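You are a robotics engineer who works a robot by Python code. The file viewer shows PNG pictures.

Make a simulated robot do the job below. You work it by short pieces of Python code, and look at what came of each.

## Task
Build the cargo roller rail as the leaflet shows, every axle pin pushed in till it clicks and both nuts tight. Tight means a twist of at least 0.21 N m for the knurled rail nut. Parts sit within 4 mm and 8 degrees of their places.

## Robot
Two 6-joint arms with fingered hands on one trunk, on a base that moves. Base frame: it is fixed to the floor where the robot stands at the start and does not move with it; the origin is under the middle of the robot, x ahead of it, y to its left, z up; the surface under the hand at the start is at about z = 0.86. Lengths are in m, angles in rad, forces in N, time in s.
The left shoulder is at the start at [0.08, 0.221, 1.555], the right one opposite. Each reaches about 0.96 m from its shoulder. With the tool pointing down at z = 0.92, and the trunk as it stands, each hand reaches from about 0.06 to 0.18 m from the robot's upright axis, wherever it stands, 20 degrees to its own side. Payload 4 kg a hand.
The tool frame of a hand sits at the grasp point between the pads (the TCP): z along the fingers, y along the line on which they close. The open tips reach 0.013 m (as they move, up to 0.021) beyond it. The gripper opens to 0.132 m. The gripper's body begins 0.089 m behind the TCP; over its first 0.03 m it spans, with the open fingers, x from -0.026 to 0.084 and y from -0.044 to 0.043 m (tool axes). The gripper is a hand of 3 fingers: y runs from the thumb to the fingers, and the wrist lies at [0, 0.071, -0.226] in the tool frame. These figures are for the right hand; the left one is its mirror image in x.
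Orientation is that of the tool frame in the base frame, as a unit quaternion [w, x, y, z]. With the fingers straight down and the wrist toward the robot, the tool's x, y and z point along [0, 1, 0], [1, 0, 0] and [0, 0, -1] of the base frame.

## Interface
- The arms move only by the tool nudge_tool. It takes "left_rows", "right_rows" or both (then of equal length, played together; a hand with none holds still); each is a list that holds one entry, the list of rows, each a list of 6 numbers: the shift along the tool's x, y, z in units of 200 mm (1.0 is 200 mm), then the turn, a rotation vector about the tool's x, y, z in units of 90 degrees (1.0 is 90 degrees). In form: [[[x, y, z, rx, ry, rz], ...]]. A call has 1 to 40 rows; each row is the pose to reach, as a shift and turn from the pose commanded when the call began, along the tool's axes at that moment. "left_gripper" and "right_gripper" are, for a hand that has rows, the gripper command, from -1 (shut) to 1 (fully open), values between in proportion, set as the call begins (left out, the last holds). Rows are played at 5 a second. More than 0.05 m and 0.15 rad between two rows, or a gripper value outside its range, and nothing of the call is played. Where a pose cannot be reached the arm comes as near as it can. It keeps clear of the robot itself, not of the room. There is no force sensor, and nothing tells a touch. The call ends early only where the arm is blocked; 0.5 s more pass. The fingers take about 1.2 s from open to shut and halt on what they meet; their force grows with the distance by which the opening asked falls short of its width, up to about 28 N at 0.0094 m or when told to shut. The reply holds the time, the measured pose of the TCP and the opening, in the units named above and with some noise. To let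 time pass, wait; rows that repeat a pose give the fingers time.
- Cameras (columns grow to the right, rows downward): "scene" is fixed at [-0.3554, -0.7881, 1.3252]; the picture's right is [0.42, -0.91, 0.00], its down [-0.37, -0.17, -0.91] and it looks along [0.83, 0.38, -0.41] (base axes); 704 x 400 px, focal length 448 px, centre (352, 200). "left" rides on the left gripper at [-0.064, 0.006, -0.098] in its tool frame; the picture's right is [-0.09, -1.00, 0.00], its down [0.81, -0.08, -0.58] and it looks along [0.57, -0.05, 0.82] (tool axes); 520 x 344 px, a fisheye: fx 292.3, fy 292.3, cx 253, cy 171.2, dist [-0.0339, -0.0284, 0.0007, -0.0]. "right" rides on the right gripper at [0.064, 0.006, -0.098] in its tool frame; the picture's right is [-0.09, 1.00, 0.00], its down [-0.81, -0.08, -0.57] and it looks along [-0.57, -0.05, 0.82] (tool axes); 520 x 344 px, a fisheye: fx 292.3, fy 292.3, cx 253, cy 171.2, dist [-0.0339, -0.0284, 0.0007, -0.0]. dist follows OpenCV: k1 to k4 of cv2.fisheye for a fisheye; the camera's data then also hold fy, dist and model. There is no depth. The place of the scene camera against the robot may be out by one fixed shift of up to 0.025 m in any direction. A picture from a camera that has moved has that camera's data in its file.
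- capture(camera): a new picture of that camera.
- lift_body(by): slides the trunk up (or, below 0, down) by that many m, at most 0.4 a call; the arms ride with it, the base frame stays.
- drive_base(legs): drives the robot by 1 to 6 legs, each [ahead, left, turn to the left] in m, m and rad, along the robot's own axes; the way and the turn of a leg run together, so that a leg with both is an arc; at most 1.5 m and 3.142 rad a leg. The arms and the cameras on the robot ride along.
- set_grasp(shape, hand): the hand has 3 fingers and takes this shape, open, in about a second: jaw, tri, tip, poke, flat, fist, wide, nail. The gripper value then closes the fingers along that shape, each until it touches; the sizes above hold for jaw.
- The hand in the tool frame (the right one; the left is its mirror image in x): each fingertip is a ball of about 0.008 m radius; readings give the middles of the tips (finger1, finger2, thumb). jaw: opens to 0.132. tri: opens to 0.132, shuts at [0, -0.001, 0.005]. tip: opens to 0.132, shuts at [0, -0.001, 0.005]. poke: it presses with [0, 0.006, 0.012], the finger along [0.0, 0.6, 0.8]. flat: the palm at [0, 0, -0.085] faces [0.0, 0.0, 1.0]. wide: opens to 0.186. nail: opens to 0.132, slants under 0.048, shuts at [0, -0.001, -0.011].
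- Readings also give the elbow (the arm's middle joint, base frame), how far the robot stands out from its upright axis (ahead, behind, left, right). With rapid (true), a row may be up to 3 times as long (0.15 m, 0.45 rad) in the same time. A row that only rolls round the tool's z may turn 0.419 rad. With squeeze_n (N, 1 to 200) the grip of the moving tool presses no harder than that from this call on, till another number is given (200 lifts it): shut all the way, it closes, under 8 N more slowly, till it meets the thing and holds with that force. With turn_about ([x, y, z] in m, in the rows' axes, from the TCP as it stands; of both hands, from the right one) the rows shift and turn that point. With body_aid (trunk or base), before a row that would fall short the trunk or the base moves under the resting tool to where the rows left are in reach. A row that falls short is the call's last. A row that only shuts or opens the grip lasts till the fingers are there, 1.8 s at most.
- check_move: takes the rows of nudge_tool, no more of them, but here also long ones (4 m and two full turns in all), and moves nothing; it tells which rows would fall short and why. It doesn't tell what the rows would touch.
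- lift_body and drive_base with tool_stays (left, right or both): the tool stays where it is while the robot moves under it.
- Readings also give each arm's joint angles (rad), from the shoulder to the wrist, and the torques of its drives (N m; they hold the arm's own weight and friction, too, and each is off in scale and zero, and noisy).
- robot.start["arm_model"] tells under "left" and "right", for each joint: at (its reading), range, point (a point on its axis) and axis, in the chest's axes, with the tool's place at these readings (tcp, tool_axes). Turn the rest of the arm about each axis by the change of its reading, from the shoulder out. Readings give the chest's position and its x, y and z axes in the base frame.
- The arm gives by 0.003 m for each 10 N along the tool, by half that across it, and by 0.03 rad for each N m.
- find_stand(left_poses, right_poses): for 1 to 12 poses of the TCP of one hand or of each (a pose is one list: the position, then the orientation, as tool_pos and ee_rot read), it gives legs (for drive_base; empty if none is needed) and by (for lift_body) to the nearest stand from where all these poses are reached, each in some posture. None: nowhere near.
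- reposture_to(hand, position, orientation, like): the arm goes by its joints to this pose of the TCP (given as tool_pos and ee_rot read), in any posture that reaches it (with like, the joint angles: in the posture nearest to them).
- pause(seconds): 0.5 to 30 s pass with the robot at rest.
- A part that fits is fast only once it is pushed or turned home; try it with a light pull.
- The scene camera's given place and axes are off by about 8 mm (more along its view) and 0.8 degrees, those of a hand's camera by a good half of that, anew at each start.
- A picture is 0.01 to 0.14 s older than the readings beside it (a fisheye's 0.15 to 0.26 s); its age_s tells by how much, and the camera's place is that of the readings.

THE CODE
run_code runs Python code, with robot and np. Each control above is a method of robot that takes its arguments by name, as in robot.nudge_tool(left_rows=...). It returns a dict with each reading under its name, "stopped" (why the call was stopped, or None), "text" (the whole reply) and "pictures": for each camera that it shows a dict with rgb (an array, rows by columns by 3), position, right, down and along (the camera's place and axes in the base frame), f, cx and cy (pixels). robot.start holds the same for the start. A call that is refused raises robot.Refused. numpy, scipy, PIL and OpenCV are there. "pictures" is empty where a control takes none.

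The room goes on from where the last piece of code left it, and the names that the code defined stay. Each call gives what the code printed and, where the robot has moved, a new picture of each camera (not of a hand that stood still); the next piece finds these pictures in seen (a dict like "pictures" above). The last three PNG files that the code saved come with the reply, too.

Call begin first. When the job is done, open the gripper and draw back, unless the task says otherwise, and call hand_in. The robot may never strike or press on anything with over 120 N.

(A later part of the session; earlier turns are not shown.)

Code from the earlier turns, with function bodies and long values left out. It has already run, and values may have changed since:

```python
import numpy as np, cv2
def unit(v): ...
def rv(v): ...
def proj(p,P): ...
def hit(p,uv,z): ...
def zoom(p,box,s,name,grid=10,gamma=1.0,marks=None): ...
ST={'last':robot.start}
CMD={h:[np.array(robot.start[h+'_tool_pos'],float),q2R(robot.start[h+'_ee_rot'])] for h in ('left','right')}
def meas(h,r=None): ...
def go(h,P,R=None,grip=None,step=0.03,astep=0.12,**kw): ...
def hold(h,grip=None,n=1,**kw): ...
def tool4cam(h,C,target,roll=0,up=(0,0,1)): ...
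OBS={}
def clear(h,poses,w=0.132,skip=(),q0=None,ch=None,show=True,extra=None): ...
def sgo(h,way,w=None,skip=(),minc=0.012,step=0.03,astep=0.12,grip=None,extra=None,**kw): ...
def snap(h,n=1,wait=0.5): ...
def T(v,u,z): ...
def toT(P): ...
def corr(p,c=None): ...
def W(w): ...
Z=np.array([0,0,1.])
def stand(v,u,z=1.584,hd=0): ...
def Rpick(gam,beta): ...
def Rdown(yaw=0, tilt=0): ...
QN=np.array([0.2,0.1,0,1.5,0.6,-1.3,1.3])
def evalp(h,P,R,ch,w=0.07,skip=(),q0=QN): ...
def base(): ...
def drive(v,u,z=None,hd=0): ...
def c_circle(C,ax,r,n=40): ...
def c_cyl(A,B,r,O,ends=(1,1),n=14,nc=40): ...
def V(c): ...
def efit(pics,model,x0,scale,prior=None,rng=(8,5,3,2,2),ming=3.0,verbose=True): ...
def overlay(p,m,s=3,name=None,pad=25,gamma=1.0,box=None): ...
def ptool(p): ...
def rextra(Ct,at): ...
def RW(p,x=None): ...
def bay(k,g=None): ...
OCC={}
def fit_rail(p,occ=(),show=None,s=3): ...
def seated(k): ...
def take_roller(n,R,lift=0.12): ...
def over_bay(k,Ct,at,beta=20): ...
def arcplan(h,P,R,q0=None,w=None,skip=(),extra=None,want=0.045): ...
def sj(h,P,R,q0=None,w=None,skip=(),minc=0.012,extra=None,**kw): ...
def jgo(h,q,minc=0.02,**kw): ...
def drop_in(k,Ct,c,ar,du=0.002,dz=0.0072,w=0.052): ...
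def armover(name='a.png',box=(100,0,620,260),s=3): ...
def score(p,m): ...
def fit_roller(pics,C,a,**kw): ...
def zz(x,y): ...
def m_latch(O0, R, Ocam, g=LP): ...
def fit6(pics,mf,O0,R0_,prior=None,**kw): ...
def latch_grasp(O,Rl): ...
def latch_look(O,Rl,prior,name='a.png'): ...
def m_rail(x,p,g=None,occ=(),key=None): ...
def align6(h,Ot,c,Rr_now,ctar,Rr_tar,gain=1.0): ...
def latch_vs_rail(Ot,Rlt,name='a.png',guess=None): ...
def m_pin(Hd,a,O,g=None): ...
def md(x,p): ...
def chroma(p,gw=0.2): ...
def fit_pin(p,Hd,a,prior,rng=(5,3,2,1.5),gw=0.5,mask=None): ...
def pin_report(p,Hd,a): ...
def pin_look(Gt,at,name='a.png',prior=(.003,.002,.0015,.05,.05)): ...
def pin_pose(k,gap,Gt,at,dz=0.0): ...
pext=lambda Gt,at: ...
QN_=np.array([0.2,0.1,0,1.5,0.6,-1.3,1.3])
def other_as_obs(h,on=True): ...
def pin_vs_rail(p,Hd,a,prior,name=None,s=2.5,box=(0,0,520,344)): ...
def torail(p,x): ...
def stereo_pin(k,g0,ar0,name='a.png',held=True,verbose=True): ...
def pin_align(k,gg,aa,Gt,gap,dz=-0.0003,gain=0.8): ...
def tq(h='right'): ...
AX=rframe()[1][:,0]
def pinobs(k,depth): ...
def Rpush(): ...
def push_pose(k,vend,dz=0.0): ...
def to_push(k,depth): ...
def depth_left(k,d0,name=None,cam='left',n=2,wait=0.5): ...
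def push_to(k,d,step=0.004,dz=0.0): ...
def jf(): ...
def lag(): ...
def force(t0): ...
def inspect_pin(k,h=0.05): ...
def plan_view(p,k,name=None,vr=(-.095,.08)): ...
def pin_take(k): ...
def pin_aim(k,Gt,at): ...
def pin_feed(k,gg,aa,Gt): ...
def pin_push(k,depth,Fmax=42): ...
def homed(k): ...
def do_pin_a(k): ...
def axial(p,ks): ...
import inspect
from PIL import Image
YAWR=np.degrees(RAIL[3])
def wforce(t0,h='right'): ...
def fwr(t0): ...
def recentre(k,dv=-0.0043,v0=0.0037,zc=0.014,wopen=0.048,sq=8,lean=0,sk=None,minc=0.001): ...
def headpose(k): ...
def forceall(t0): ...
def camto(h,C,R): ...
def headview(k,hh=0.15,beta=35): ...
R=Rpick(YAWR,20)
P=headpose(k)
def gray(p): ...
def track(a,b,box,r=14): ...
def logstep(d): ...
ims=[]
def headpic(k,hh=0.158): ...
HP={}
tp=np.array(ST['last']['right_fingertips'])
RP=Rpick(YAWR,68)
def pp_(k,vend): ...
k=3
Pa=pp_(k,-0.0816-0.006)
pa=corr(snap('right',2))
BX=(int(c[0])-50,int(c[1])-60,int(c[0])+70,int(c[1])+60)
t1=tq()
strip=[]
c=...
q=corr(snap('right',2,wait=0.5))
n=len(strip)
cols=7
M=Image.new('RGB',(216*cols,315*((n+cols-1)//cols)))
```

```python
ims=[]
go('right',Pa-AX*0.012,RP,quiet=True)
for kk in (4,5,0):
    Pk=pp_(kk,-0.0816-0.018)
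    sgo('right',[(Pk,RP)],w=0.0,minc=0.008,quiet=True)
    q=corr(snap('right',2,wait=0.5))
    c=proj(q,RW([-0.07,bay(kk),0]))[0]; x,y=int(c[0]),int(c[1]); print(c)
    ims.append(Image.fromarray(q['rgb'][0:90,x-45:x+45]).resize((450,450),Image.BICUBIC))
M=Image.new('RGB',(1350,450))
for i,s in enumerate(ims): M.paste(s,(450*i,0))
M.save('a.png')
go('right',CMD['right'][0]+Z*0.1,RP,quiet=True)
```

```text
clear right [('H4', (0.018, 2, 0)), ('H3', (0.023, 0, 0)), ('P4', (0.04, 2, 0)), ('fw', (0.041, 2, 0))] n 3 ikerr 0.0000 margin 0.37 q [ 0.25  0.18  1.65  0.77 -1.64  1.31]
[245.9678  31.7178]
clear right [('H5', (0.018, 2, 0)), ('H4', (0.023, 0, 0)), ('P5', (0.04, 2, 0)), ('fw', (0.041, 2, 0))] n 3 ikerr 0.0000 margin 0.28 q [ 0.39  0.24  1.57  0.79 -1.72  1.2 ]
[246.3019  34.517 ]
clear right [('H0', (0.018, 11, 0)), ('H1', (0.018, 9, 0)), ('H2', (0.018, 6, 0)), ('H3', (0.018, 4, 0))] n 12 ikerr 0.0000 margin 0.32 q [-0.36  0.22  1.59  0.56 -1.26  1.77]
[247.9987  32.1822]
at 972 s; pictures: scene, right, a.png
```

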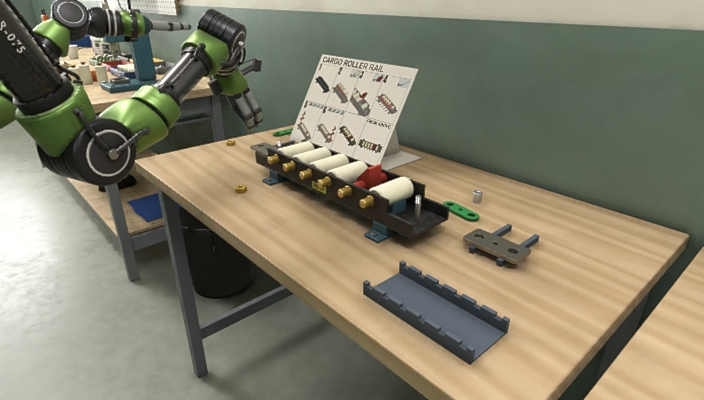

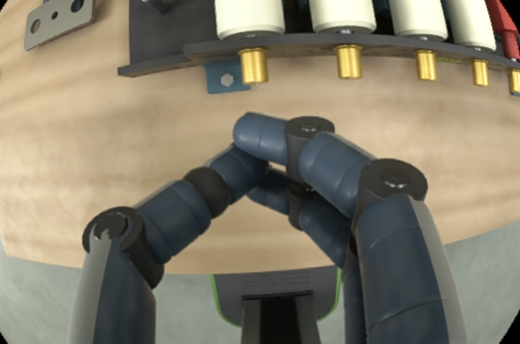

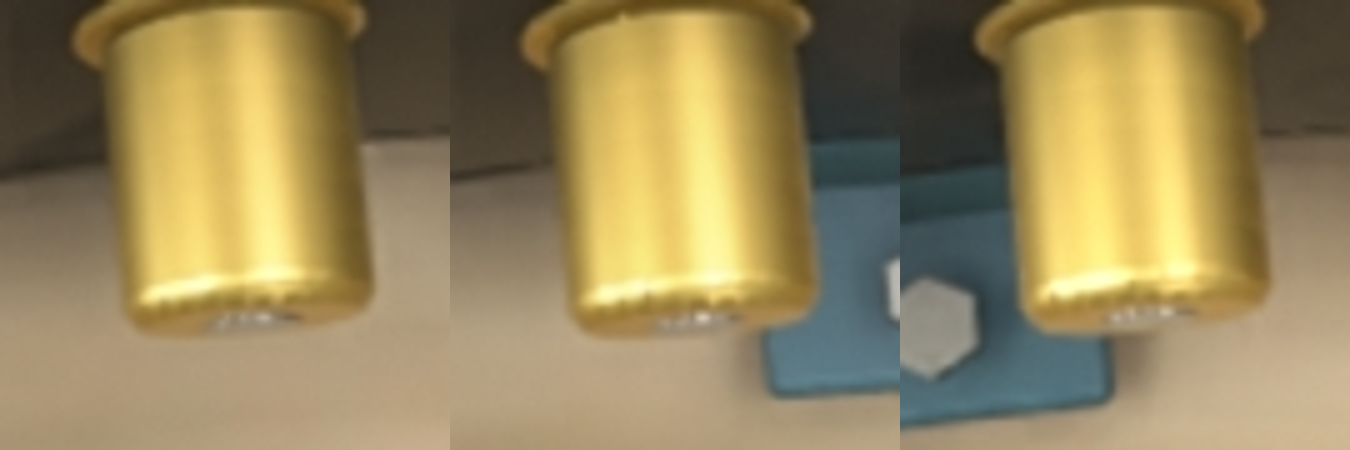

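```python
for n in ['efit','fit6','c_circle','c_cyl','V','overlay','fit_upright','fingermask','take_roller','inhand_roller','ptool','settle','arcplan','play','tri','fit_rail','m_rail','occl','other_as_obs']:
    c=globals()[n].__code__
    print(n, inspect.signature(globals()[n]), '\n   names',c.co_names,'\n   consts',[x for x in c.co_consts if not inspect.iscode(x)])
print(OCC.keys() if isinstance(OCC,dict) else OCC)
hold('right',1,2,quiet=True)
go('right',CMD['right'][0]+Z*0.06,RP,quiet=True)
drive(0.16,0.0,1.46)
```

```text
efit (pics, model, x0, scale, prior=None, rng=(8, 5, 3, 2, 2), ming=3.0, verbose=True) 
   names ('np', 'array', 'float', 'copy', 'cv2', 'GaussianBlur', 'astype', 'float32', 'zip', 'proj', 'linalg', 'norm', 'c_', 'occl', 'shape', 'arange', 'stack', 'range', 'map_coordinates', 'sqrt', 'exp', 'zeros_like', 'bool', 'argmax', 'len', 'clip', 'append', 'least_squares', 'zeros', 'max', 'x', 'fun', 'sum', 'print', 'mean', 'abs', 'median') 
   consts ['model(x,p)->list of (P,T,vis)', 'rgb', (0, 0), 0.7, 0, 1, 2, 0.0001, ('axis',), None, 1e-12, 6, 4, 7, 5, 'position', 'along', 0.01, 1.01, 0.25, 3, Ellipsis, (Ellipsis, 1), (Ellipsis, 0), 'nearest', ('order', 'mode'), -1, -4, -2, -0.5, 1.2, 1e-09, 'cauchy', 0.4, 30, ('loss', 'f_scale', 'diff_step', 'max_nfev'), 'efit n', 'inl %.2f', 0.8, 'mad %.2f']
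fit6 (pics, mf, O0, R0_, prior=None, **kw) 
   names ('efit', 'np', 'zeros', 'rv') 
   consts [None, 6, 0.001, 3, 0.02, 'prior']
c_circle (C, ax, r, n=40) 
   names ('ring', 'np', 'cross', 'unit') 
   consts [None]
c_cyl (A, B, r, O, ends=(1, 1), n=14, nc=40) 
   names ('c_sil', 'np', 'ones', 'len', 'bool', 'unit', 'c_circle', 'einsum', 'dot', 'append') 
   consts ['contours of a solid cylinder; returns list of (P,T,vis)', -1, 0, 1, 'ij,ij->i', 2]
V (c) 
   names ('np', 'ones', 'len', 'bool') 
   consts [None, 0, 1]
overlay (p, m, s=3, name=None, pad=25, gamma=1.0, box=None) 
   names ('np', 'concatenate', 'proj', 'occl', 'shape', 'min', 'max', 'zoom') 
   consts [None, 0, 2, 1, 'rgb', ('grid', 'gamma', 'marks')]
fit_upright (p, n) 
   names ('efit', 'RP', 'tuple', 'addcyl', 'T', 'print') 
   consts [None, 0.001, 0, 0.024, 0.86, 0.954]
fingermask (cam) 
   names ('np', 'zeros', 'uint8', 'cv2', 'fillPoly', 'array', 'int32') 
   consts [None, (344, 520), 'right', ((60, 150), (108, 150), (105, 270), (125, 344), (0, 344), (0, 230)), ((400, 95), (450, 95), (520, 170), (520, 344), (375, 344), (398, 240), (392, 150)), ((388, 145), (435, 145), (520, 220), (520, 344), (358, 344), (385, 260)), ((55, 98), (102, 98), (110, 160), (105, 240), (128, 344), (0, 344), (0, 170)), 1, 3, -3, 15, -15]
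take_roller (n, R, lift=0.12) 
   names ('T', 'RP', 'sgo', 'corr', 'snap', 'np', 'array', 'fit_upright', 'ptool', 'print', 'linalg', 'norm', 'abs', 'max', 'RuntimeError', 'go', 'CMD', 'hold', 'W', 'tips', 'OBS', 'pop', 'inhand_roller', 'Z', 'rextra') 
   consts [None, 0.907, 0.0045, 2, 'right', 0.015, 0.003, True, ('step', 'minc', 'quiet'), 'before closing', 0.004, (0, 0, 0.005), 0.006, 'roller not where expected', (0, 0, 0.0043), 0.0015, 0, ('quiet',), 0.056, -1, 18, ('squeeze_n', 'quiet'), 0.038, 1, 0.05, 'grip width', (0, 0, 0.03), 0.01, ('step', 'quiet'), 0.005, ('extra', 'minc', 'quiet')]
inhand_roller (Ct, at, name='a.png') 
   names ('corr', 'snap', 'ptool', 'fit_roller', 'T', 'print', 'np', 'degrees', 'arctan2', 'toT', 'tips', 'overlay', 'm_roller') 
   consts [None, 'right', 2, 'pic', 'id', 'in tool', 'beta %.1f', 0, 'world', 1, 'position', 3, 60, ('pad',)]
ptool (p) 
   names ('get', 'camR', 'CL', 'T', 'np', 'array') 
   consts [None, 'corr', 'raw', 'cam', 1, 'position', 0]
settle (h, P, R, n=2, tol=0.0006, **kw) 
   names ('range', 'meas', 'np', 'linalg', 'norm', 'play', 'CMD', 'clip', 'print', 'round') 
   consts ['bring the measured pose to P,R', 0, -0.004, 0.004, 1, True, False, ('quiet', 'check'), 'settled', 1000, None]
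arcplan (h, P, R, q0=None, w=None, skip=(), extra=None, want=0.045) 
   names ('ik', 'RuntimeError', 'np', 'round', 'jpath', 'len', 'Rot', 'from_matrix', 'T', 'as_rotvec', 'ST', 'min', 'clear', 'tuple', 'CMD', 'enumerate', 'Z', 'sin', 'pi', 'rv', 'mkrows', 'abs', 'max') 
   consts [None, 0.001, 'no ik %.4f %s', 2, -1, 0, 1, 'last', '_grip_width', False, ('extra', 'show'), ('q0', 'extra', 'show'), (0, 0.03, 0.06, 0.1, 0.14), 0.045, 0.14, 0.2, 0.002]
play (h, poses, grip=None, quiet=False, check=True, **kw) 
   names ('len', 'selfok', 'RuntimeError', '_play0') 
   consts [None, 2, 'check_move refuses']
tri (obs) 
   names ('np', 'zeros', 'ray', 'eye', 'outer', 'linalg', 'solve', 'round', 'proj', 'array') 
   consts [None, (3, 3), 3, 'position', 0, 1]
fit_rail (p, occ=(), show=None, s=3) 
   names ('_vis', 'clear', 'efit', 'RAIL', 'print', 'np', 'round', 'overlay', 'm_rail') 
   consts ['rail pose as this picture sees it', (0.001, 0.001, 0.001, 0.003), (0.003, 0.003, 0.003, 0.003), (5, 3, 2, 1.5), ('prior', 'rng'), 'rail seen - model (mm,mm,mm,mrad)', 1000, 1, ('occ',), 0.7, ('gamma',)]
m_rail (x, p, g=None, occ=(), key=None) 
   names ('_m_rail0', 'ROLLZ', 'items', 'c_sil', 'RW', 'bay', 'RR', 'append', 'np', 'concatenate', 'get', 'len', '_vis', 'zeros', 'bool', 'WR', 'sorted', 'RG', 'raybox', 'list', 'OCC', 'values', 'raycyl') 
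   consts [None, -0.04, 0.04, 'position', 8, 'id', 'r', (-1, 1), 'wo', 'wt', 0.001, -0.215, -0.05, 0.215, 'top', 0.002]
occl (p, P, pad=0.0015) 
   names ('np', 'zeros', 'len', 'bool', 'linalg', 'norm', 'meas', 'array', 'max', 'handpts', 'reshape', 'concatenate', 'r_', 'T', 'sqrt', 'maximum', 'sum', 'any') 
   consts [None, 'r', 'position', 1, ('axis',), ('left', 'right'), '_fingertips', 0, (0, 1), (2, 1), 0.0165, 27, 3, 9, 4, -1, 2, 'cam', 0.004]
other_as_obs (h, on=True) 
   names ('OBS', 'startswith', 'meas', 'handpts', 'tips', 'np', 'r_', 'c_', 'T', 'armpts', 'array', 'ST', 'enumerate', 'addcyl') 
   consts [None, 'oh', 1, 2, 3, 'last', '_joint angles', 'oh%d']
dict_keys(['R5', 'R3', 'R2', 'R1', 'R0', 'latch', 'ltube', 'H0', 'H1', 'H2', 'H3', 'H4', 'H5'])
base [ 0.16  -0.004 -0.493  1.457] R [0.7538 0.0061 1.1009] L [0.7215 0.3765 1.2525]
at 978 s; pictures: scene, right, left
```

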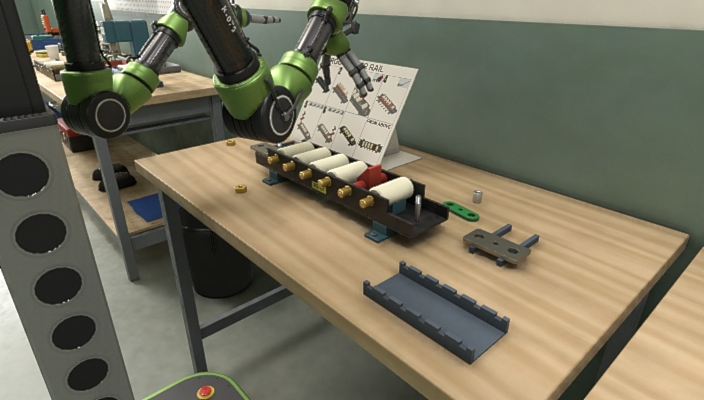

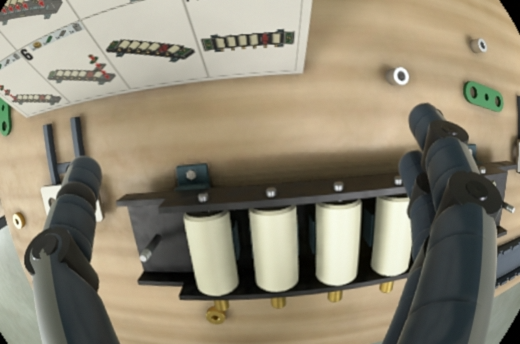

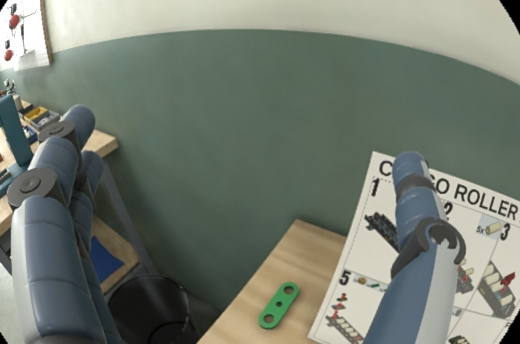

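```python
def safe_drive(v,u,z=None,hd=0,minc=0.03,extra=None):
    # test the way for both arms, riding along
    v0,u0,h0,z0=base(); z=z0 if z is None else z
    worst=9
    for h in ('right','left'):
        P,R=meas(h); q=np.array(ST['last'][h+'_joint angles'])
        c0=np.array(ST['last']['chest position'])
        for f_ in np.linspace(0,1,6):
          for zz_ in {z0,z}:
            d=T(v0+(v-v0)*f_,u0+(u-u0)*f_,zz_)-T(v0,u0,z0)
            Rr_=rv([0,0,np.radians((hd-h0)*f_)])
            b0=T(v0,u0,z0)
            Pn=b0+Rr_@(P-b0)+d
            c,_=clear(h,[(Pn,Rr_@R)],ST['last'][h+'_grip_width'],q0=q,ch=stand(v0+(v-v0)*f_,u0+(u-u0)*f_,zz_,h0+(hd-h0)*f_),show=False,extra=extra if h=='right' else None)
            worst=min(worst,c)
    print('drive clearance %.3f'%worst)
    if worst<minc: raise RuntimeError('drive too close')
    drive(v,u,z,hd)
SA=T(0.8036,-0.1723,0.885)
R=Rdown(0)
sj('right',SA+Z*0.06-AX*0.03,R,q0=QN,w=0.132)
p1=corr(snap('right',3))
R=Rdown(0,-35); print(np.round(toT(R[:,2]),2))
```

```text
clear right [('leaf', (0.052, 5, 18)), ('leafstand', (0.052, 4, 18)), ('P5', (0.064, 6, 9)), ('bw', (0.066, 6, 10))] n 7 ikerr 0.0000 margin 0.25 q [ 0.04  0.45  1.33  0.71 -1.76  1.68]
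right t980 P [ 0.6396 -0.4708  0.944 ] err mm [ 1.3 -1.1 -1. ] deg [ 0.2 -0.3  0. ] w 0.1311 q [ 0.04  0.44  1.36  0.72 -1.76  1.68]
[-0.57  0.   -0.82]
at 981 s; pictures: scene, right
```

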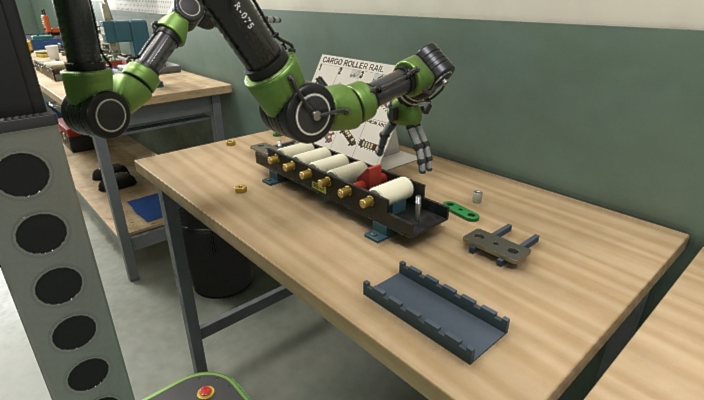

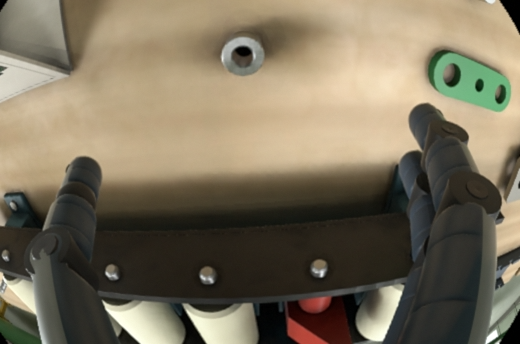

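```python
R=Rdown(0)
sgo('right',[(SA+Z*0.012+AX*0.01,R)],w=0.132,minc=0.008)
p2=corr(snap('right',3))
def m_tube(C,a,O,ro,ri,h):
    # C: centre of top face, a: axis (up)
    m=c_cyl(C-a*h,C,ro,O,n=10,nc=40)
    if np.dot(O-C,a)>0: m.append(V(c_circle(C,a,ri,30)))
    return m
def md(x,p): return m_tube(T(x[0],x[1],0.86+x[2]),Z,p['position'],x[3],x[4],x[2])
print(toT(hit(p1,(243,55),0.885)))
x=efit([p1,p2],md,[0.8036,-0.1723,0.025,0.010,0.0055],[0.001]*5)
print(x)
overlay(p1,md(x,p1),8,'a.png',pad=15);overlay(p2,md(x,p2),8,'b.png',pad=15)
```

```text
clear right [('table', (0.024, 2, 18)), ('leaf', (0.032, 2, 18)), ('spA', (0.055, 2, 19)), ('leafstand', (0.056, 2, 18))] n 3 ikerr 0.0000 margin 0.30 q [ 0.03  0.57  0.99  0.7  -1.59  1.54]
right t982 P [ 0.6756 -0.4863  0.8968] err mm [ 0.7 -0.3 -0.2] deg [ 0.2 -0.2  0. ] w 0.1311 q [ 0.03  0.56  1.01  0.7  -1.6   1.54]
[ 0.8032 -0.1708  0.885 ]
efit n 171 inl 0.63 mad 0.55
[ 0.8033 -0.1725  0.0246  0.0108  0.0059]
at 982 s; pictures: scene, right, a.png, b.png
```

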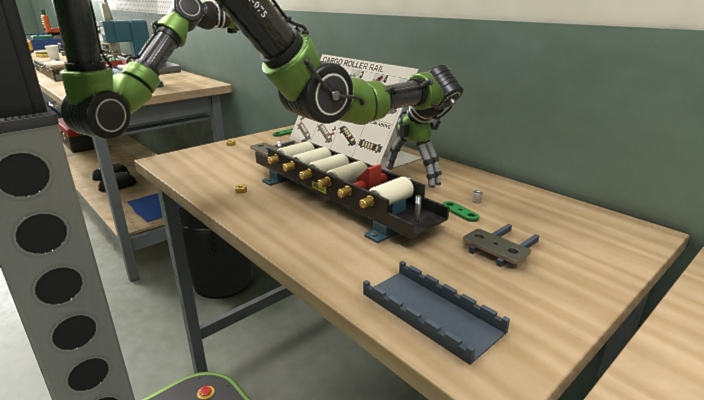

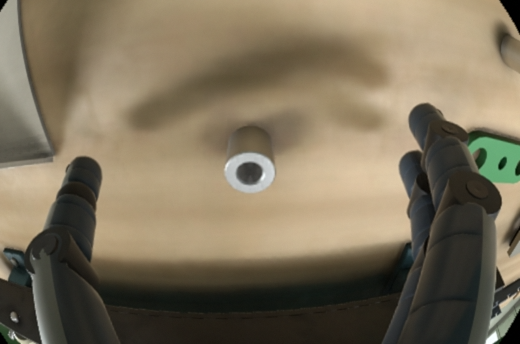

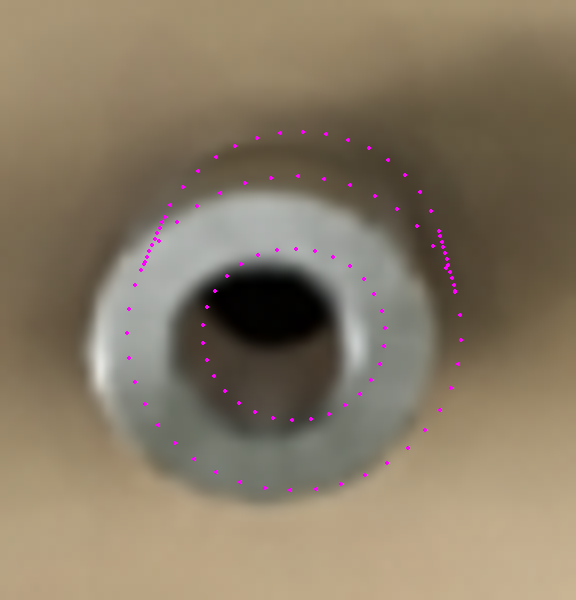

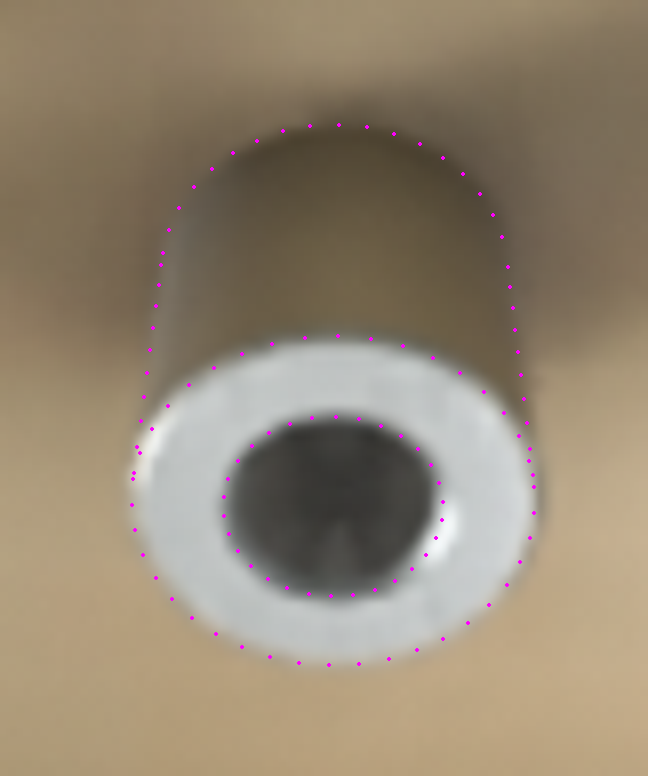

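```python
SP={'ro':0.0108,'ri':0.0058,'h':0.0248}
def fit_flat_tube(p,v,u,g,z0=0.86):
    md=lambda x,p: m_tube(T(x[0],x[1],z0+x[2]),Z,p['position'],g['ro'],g['ri'],g['h'])
    x=efit([p],md,[v,u,g['h']],[0.001]*3,prior=[0.005,0.005,0.001])
    return T(x[0],x[1],z0+x[2]),md(x,p)
C,m=fit_flat_tube(p2,0.8033,-0.1725,SP)
Pt,Rt_=ptool(p2); ct=Rt_.T@(C-Pt); print('top centre in tool',ct,toT(C))
def shift_to(h,ct,want): return CMD[h][0]+CMD[h][1]@(ct-np.array(want))
Pg=shift_to('right',ct,[0,0.0015,0.0045-0.008])
print(toT(Pg))
hold('right',W(0.036),4,quiet=True)
sgo('right',[(np.r_[Pg[:2],CMD['right'][0][2]],R),(Pg,R)],w=0.036,minc=0.003,step=0.008)
p3=corr(snap('right',2))
C,m=fit_flat_tube(p3,*toT(C)[:2],SP)
Pt,Rt_=ptool(p3); ct=Rt_.T@(C-Pt); print('top centre in tool',ct,toT(C))
overlay(p3,m,5,'a.png',pad=50)
```

```text
efit n 106 inl 0.79 mad 0.35
top centre in tool [-0.0121 -0.0004  0.0125] [ 0.8033 -0.1725  0.8845]
[ 0.8015 -0.1704  0.881 ]
clear right [('table', (0.007, 4, 18)), ('spA', (0.007, 2, 0)), ('leaf', (0.054, 4, 24)), ('leafstand', (0.076, 0, 24))] n 5 ikerr 0.0000 margin 0.40 q [ 0.03  0.54  1.01  0.7  -1.57  1.53]
right t986 P [ 0.6663 -0.4795  0.8816] err mm [ 1.7 -0.1  0.6] deg [ 0.2 -0.3  0. ] w 0.0352 q [ 0.03  0.53  1.03  0.7  -1.58  1.53]
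efit n 100 inl 0.68 mad 0.50
top centre in tool [-0.0006  0.0021 -0.0031] [ 0.8021 -0.1715  0.8836]
at 987 s; pictures: scene, right, a.png
```

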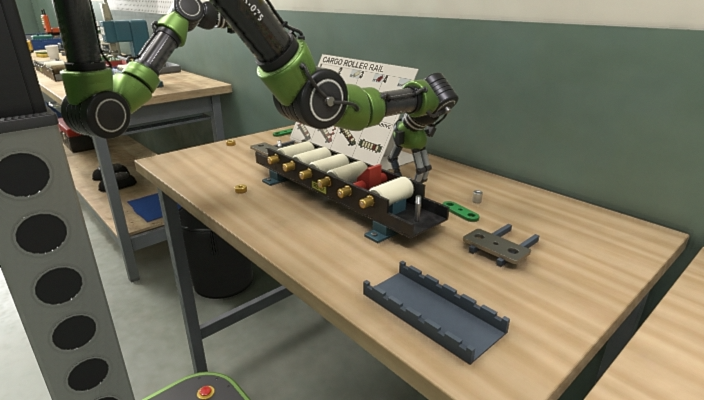

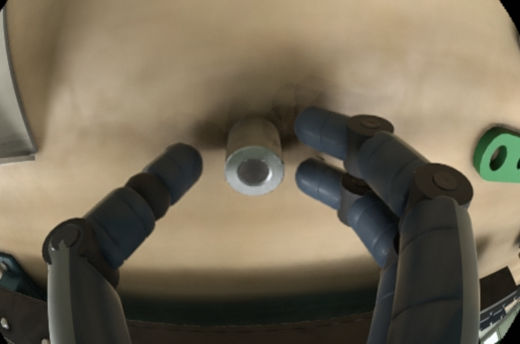

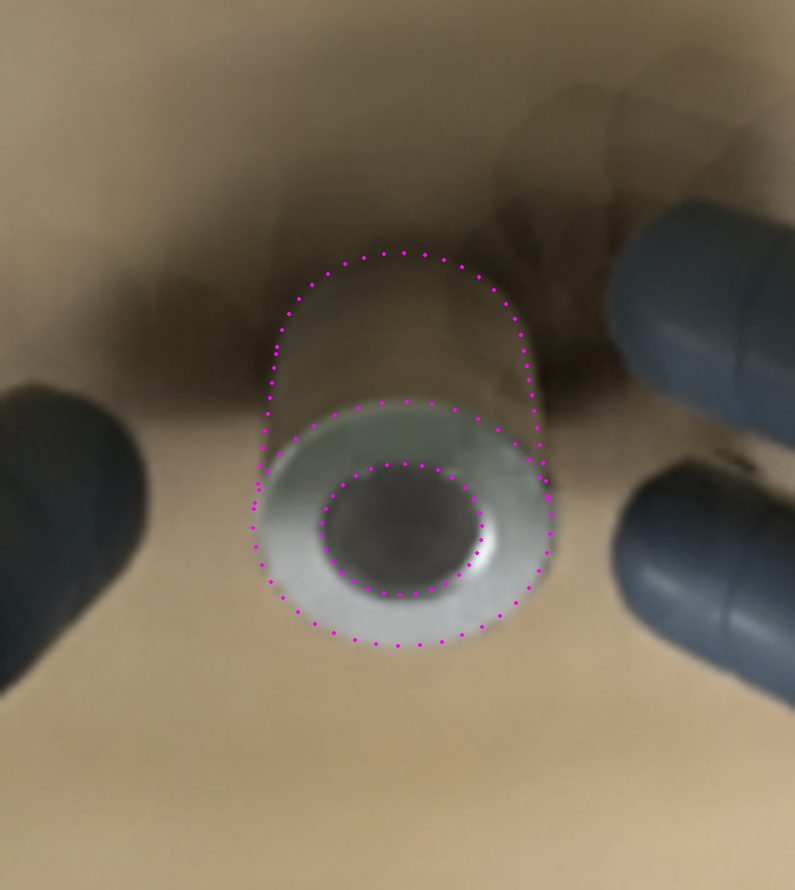

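```python
hold('right',-1,5,squeeze_n=10,quiet=True)
print(ST['last']['right_grip_width'],ST['last']['right_fingertips'])
OBS.pop('spA',None)
go('right',CMD['right'][0]+Z*0.05,R,step=0.008,quiet=True)
def inhand_tube(g,ct,at,h='right',name='a.png',n=3,s=5):
    p=corr(snap(h,n)); Pt,Rt_=ptool(p)
    def mk(x):
        a=unit(np.array([x[3],x[4],-1.0])); return x[:3],a
    def md(x,p):
        c,a=mk(x); return m_tube(Pt+Rt_@c,Rt_@a,p['position'],g['ro'],g['ri'],g['h'])
    x=efit([p],md,np.r_[ct,-at[0]/at[2],-at[1]/at[2]],[0.001]*3+[0.02]*2,prior=[0.002,0.002,0.0012,0.1,0.1])
    c,a=mk(x); print('in tool',np.round(c*1000,1),'tilt deg',np.round(np.degrees(a[:2]),1),'pic',p['id'])
    overlay(p,md(x,p),s,name,pad=50)
    return c,a,p
ct,at,p=inhand_tube(SP,ct,np.array([0,0,-1.]))
print(ST['last']['right_grip_width'],ST['last']['right_fingertips'])
```

```text
0.0115 [[0.0117, 0.0146, 0.0048], [-0.0119, 0.0142, 0.0056], [0.0, -0.0154, 0.0044]]
efit n 90 inl 0.72 mad 0.41
in tool [ 0.1  2.1 -3.9] tilt deg [-0.8 -0.7] pic 215
0.0122 [[0.0117, 0.0146, 0.0048], [-0.0116, 0.0143, 0.006], [0.0, -0.0154, 0.0044]]
at 991 s; pictures: scene, right, a.png
```

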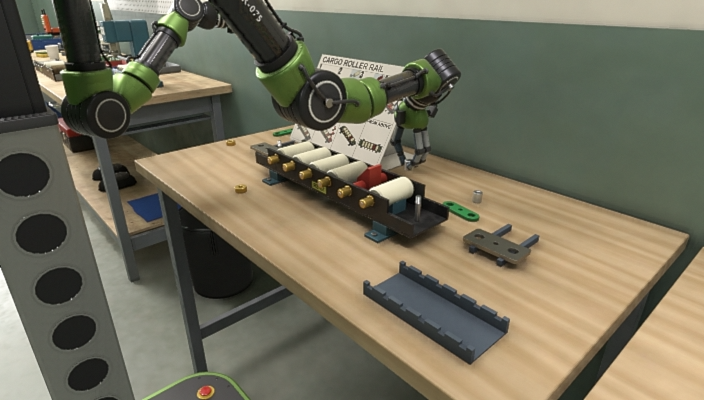

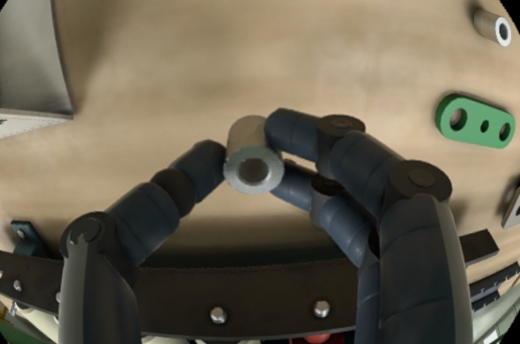

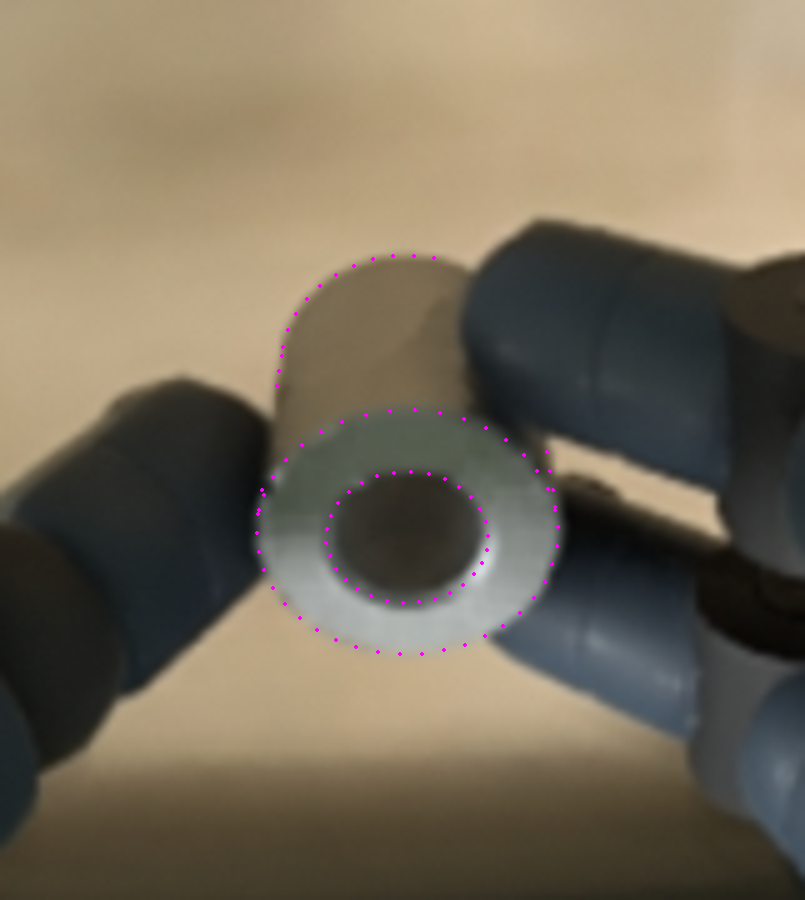

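```python
def ext_tube(ct,g): return np.array([[ct[0],ct[1],ct[2]+g['h']-0.008,g['ro']+0.001],[ct[0],ct[1],ct[2]+0.008,g['ro']+0.001]])
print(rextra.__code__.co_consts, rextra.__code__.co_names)
EX=ext_tube(ct,SP)
sgo('right',[(T(0.78,-0.17,1.04),Rdown(0,-12)),(T(0.72,-0.19,1.05),Rdown(0,-15))],w=0.02,extra=EX)
STL=RW([0,0.2451,0.0]); print(toT(STL))
for st in [(0.0,0.30,1.5),(0.0,0.36,1.5),(0.05,0.30,1.47),(0.05,0.24,1.47)]:
    ch=stand(*st)
    print(st,[evalp('right',STL+Z*dz,Rdown(0),ch,w=0.025,skip=('studL',),q0=QN) for dz in (0.06,-0.016)])
    for C in ([0,0.245+0.22,0.08],[-0.08,0.245+0.21,0.08],[-0.15,0.245+0.17,0.08]):
        for roll in (0,40,-40):
            P,R_=tool4cam('left',RW(C),STL+Z*0.01,roll,up=Z)
            print('    ',C,roll,evalp('left',P,R_,ch,w=0.132,q0=QN_))
```

```text
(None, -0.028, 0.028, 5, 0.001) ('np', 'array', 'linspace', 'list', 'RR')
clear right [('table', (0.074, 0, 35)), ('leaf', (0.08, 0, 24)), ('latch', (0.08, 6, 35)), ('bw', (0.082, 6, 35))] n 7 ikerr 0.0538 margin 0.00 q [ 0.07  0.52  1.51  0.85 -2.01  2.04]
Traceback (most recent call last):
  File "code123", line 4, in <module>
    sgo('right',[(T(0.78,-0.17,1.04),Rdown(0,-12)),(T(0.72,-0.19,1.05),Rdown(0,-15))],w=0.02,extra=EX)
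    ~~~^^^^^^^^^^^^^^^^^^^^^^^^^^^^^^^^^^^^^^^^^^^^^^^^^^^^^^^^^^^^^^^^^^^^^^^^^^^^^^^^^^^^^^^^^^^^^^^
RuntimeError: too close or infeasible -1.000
at 991 s; pictures: none, as the robot has not moved
```

```python
sgo('right',[(T(0.78,-0.17,1.04),Rdown(0,15)),(T(0.74,-0.19,1.05),Rdown(0,18))],w=0.02,extra=EX)
STL=RW([0,0.2451,0.0]); print(toT(STL))
for st in [(0.0,0.30,1.5),(0.0,0.36,1.5),(0.05,0.30,1.47),(0.05,0.24,1.47)]:
    ch=stand(*st)
    print(st,[evalp('right',STL+Z*dz,Rdown(0),ch,w=0.025,skip=('studL',),q0=QN) for dz in (0.06,-0.016)])
    for C in ([0,0.245+0.22,0.08],[-0.08,0.245+0.21,0.08],[-0.15,0.245+0.17,0.08]):
        for roll in (0,40,-40):
            P,R_=tool4cam('left',RW(C),STL+Z*0.01,roll,up=Z)
            e=evalp('left',P,R_,ch,w=0.132,q0=QN_)
            if e is not None: print('    ',C,roll,e)
```

```text
clear right [('table', (0.074, 0, 35)), ('leaf', (0.083, 0, 24)), ('P4', (0.085, 0, 9)), ('bw', (0.089, 0, 9))] n 6 ikerr 0.0000 margin 0.17 q [ 0.08  0.25  1.91  0.76 -1.84  1.7 ]
right t993 P [ 0.6026 -0.4731  1.0488] err mm [ 2.2 -0.6 -1.2] deg [-0.1  0.   0.1] w 0.0127 q [ 0.08  0.25  1.92  0.75 -1.84  1.7 ]
[0.6309 0.1407 0.9325]
(0.0, 0.3, 1.5) [(array([ 0.02,  0.5 ,  1.26,  0.71, -1.73,  1.68]), np.float64(0.28), 0.046), (array([ 0.02,  0.5 ,  1.03,  0.7 , -1.56,  1.54]), np.float64(0.45), 0.004)]
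     [-0.15, 0.41500000000000004, 0.08] 0 (array([-0.22,  0.3 ,  0.63,  1.86, -1.5 , -0.94]), np.float64(0.51), 0.009)
     [-0.15, 0.41500000000000004, 0.08] 40 (array([-0.14,  0.32,  0.85,  1.28, -1.48, -1.13]), np.float64(0.52), 0.056)
     [-0.15, 0.41500000000000004, 0.08] -40 (array([-0.43,  0.15,  0.79,  2.52, -1.31, -0.65]), np.float64(0.34), -0.006)
(0.0, 0.36, 1.5) [(array([ 0.13,  0.51,  1.24,  0.71, -1.79,  1.6 ]), np.float64(0.22), 0.046), (array([ 0.13,  0.52,  1.  ,  0.69, -1.62,  1.45]), np.float64(0.39), 0.004)]
     [-0.15, 0.41500000000000004, 0.08] 0 (array([-0.36,  0.39,  0.47,  1.96, -1.41, -1.04]), np.float64(0.43), 0.009)
     [-0.15, 0.41500000000000004, 0.08] 40 (array([-0.27,  0.37,  0.78,  1.33, -1.36, -1.12]), np.float64(0.64), 0.056)
     [-0.15, 0.41500000000000004, 0.08] -40 (array([-0.57,  0.26,  0.63,  2.65, -1.29, -0.78]), np.float64(0.21), -0.006)
(0.05, 0.3, 1.47) [(array([ 0.02,  0.37,  1.55,  0.73, -1.85,  1.79]), np.float64(0.16), 0.046), (array([ 0.02,  0.34,  1.37,  0.7 , -1.69,  1.65]), np.float64(0.31), 0.004)]
     [-0.08, 0.45499999999999996, 0.08] 0 (array([-0.11,  0.47,  0.45,  1.58, -1.87, -0.89]), np.float64(0.14), 0.009)
     [-0.08, 0.45499999999999996, 0.08] 40 (array([-0.09,  0.55,  0.56,  1.09, -1.81, -1.31]), np.float64(0.2), 0.047)
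     [-0.08, 0.45499999999999996, 0.08] -40 (array([-0.21,  0.15,  0.9 ,  2.15, -1.59, -0.24]), np.float64(0.42), -0.006)
     [-0.15, 0.41500000000000004, 0.08] 0 (array([-0.25,  0.05,  1.09,  1.85, -1.41, -0.75]), np.float64(0.59), 0.009)
     [-0.15, 0.41500000000000004, 0.08] 40 (array([-0.16,  0.11,  1.23,  1.27, -1.52, -0.96]), np.float64(0.49), 0.056)
     [-0.15, 0.41500000000000004, 0.08] -40 (array([-0.5 , -0.06,  1.15,  2.55, -1.15, -0.61]), np.float64(0.32), -0.006)
(0.05, 0.24, 1.47) [(array([-0.1 ,  0.38,  1.54,  0.71, -1.78,  1.87]), np.float64(0.23), 0.046), (array([-0.1 ,  0.35,  1.36,  0.7 , -1.62,  1.74]), np.float64(0.39), 0.004)]
     [-0.08, 0.45499999999999996, 0.08] 0 (array([ 0.03,  0.46,  0.49,  1.5 , -1.98, -0.88]), np.float64(0.03), 0.009)
     [-0.08, 0.45499999999999996, 0.08] 40 (array([ 0.02,  0.54,  0.58,  1.03, -1.9 , -1.36]), np.float64(0.1), 0.047)
     [-0.08, 0.45499999999999996, 0.08] -40 (array([-0.05,  0.12,  0.94,  2.07, -1.7 , -0.16]), np.float64(0.3), -0.006)
     [-0.15, 0.41500000000000004, 0.08] 0 (array([-0.08,  0.02,  1.12,  1.77, -1.56, -0.71]), np.float64(0.44), 0.009)
     [-0.15, 0.41500000000000004, 0.08] 40 (array([-0.01,  0.1 ,  1.25,  1.24, -1.66, -1.  ]), np.float64(0.35), 0.056)
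     [-0.15, 0.41500000000000004, 0.08] -40 (array([-0.31, -0.12,  1.22,  2.41, -1.25, -0.47]), np.float64(0.46), -0.006)
at 993 s; pictures: scene, right
```

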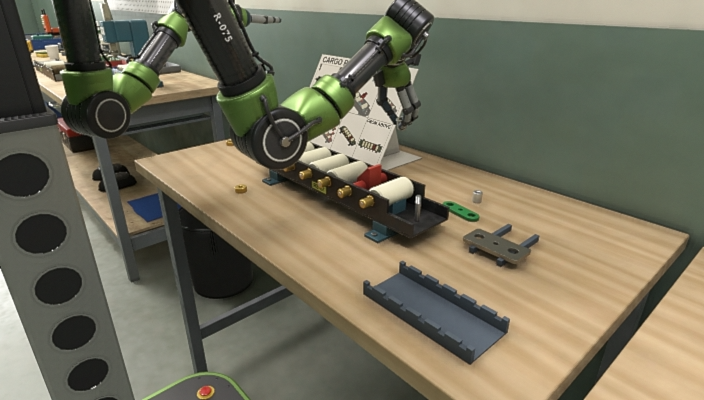

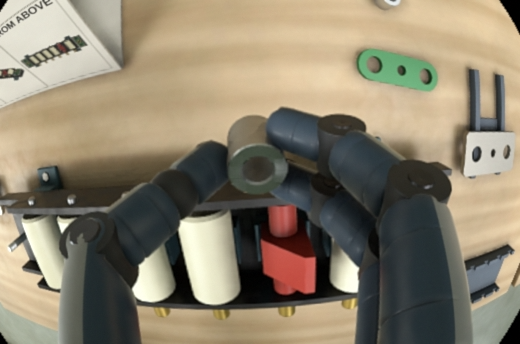

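```python
safe_drive(0.0,-0.004,1.5,extra=EX)
safe_drive(0.0,0.30,1.5,extra=EX)
R=Rdown(0)
sj('right',STL+Z*0.065,R,q0=QN,w=0.02,extra=EX)
ct,at,p=inhand_tube(SP,ct,at)
other_as_obs('right',True)
PL,RL_=tool4cam('left',RW([-0.15,0.415,0.08]),STL+Z*0.01,40,up=Z)
sj('left',PL,RL_,q0=QN_,w=0.132,minc=0.02)
other_as_obs('right',False)
```

```text
drive clearance 0.047
base [ 0.     0.001 -0.493  1.498] R [ 0.5799 -0.1893  1.0932] L [0.5602 0.3762 1.2952]
drive clearance 0.095
base [-0.003  0.295 -0.207  1.498] R [0.578 0.106 1.093] L [0.5597 0.6715 1.2959]
clear right [('studL', (0.021, 3, 35)), ('R0', (0.051, 3, 9)), ('fw', (0.052, 3, 9)), ('bw', (0.052, 3, 0))] n 4 ikerr 0.0000 margin 0.19 q [ 0.    0.51  1.27  0.71 -1.74  1.7 ]
right t1001 P [ 0.6355 -0.1282  0.9989] err mm [ 1.5 -2.3  1.4] deg [ 0.4 -0.1  0. ] w 0.0138 q [ 0.    0.5   1.3   0.72 -1.74  1.71]
efit n 86 inl 0.72 mad 0.38
in tool [ 0.8  2.5 -4.5] tilt deg [0.6 2.1] pic 216
clear left [('fwl', (0.047, 16, 18)), ('oh12', (0.048, 18, 0)), ('table', (0.056, 18, 34)), ('floor', (0.058, 16, 18))] n 19 ikerr 0.0000 margin 0.24 q [-0.12  0.31  0.88  1.27 -1.5  -1.12]
left t1006 P [ 0.5973 -0.0184  0.9822] err mm [ 1.5 -0.6  1. ] deg [-0.2 -0.1  0.4] w 0.132 q [-0.12  0.28  0.92  1.28 -1.5  -1.1 ]
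at 1006 s; pictures: scene, right, left, a.png
```

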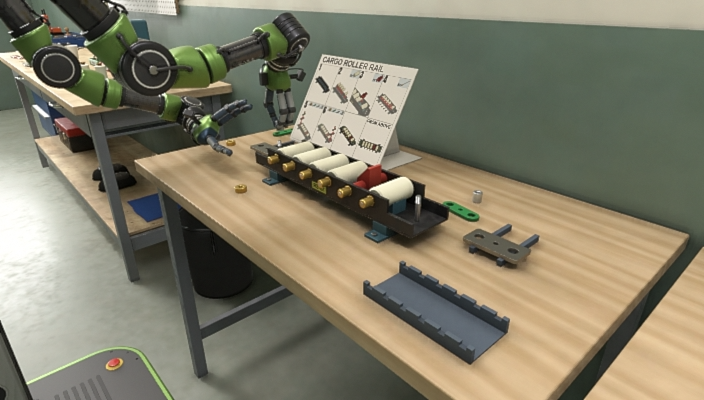

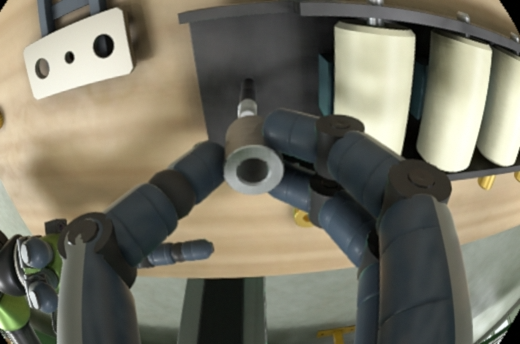

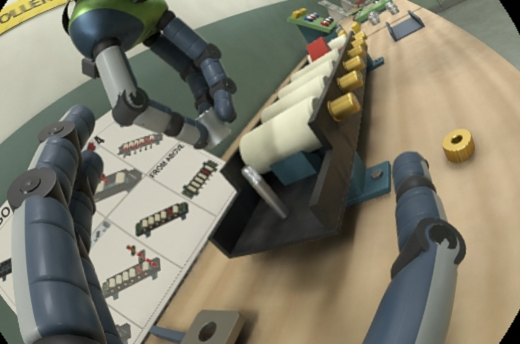

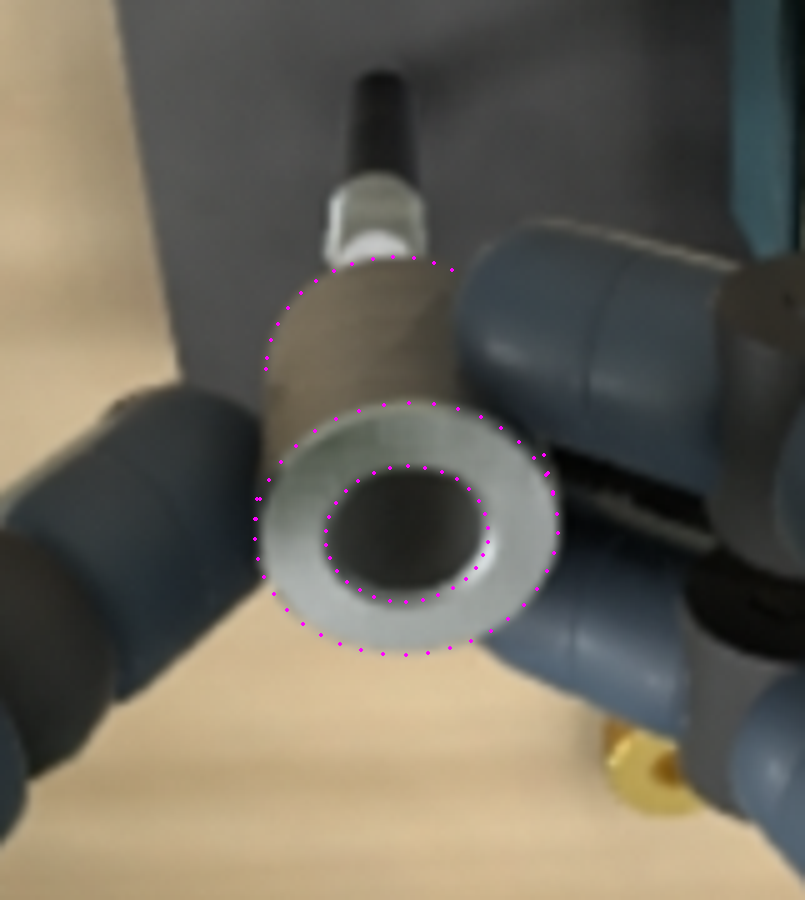

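```python
def pair(n=2):
    pr=corr(snap('right',n)); pl=corr(snap('left',n,wait=0.0) if False else snap('left',n))
    return pr,pl
pr,pl=pair()
xr=fit_rail(pr,show='a.png',s=2); xl=fit_rail(pl,show='b.png',s=3)
pr_,pl_=torail(pr,xr),torail(pl,xl)
c=proj(pl_,STL+Z*0.01)[0]
zoom(pl,(int(c[0])-70,int(c[1])-80,int(c[0])+60,int(c[1])+60),7,'c.png',gamma=0.8,marks=proj(pl_,np.array([STL+Z*z for z in (0.019,0.005,-0.0374)])))
```

```text
efit n 110 inl 0.82 mad 0.29
rail seen - model (mm,mm,mm,mrad) [ 0.4  0.8  0.6 -0.3]
efit n 228 inl 0.79 mad 0.34
rail seen - model (mm,mm,mm,mrad) [-1.7  0.8 -0.9 -0.1]
at 1007 s; pictures: scene, a.png, b.png, c.png
```

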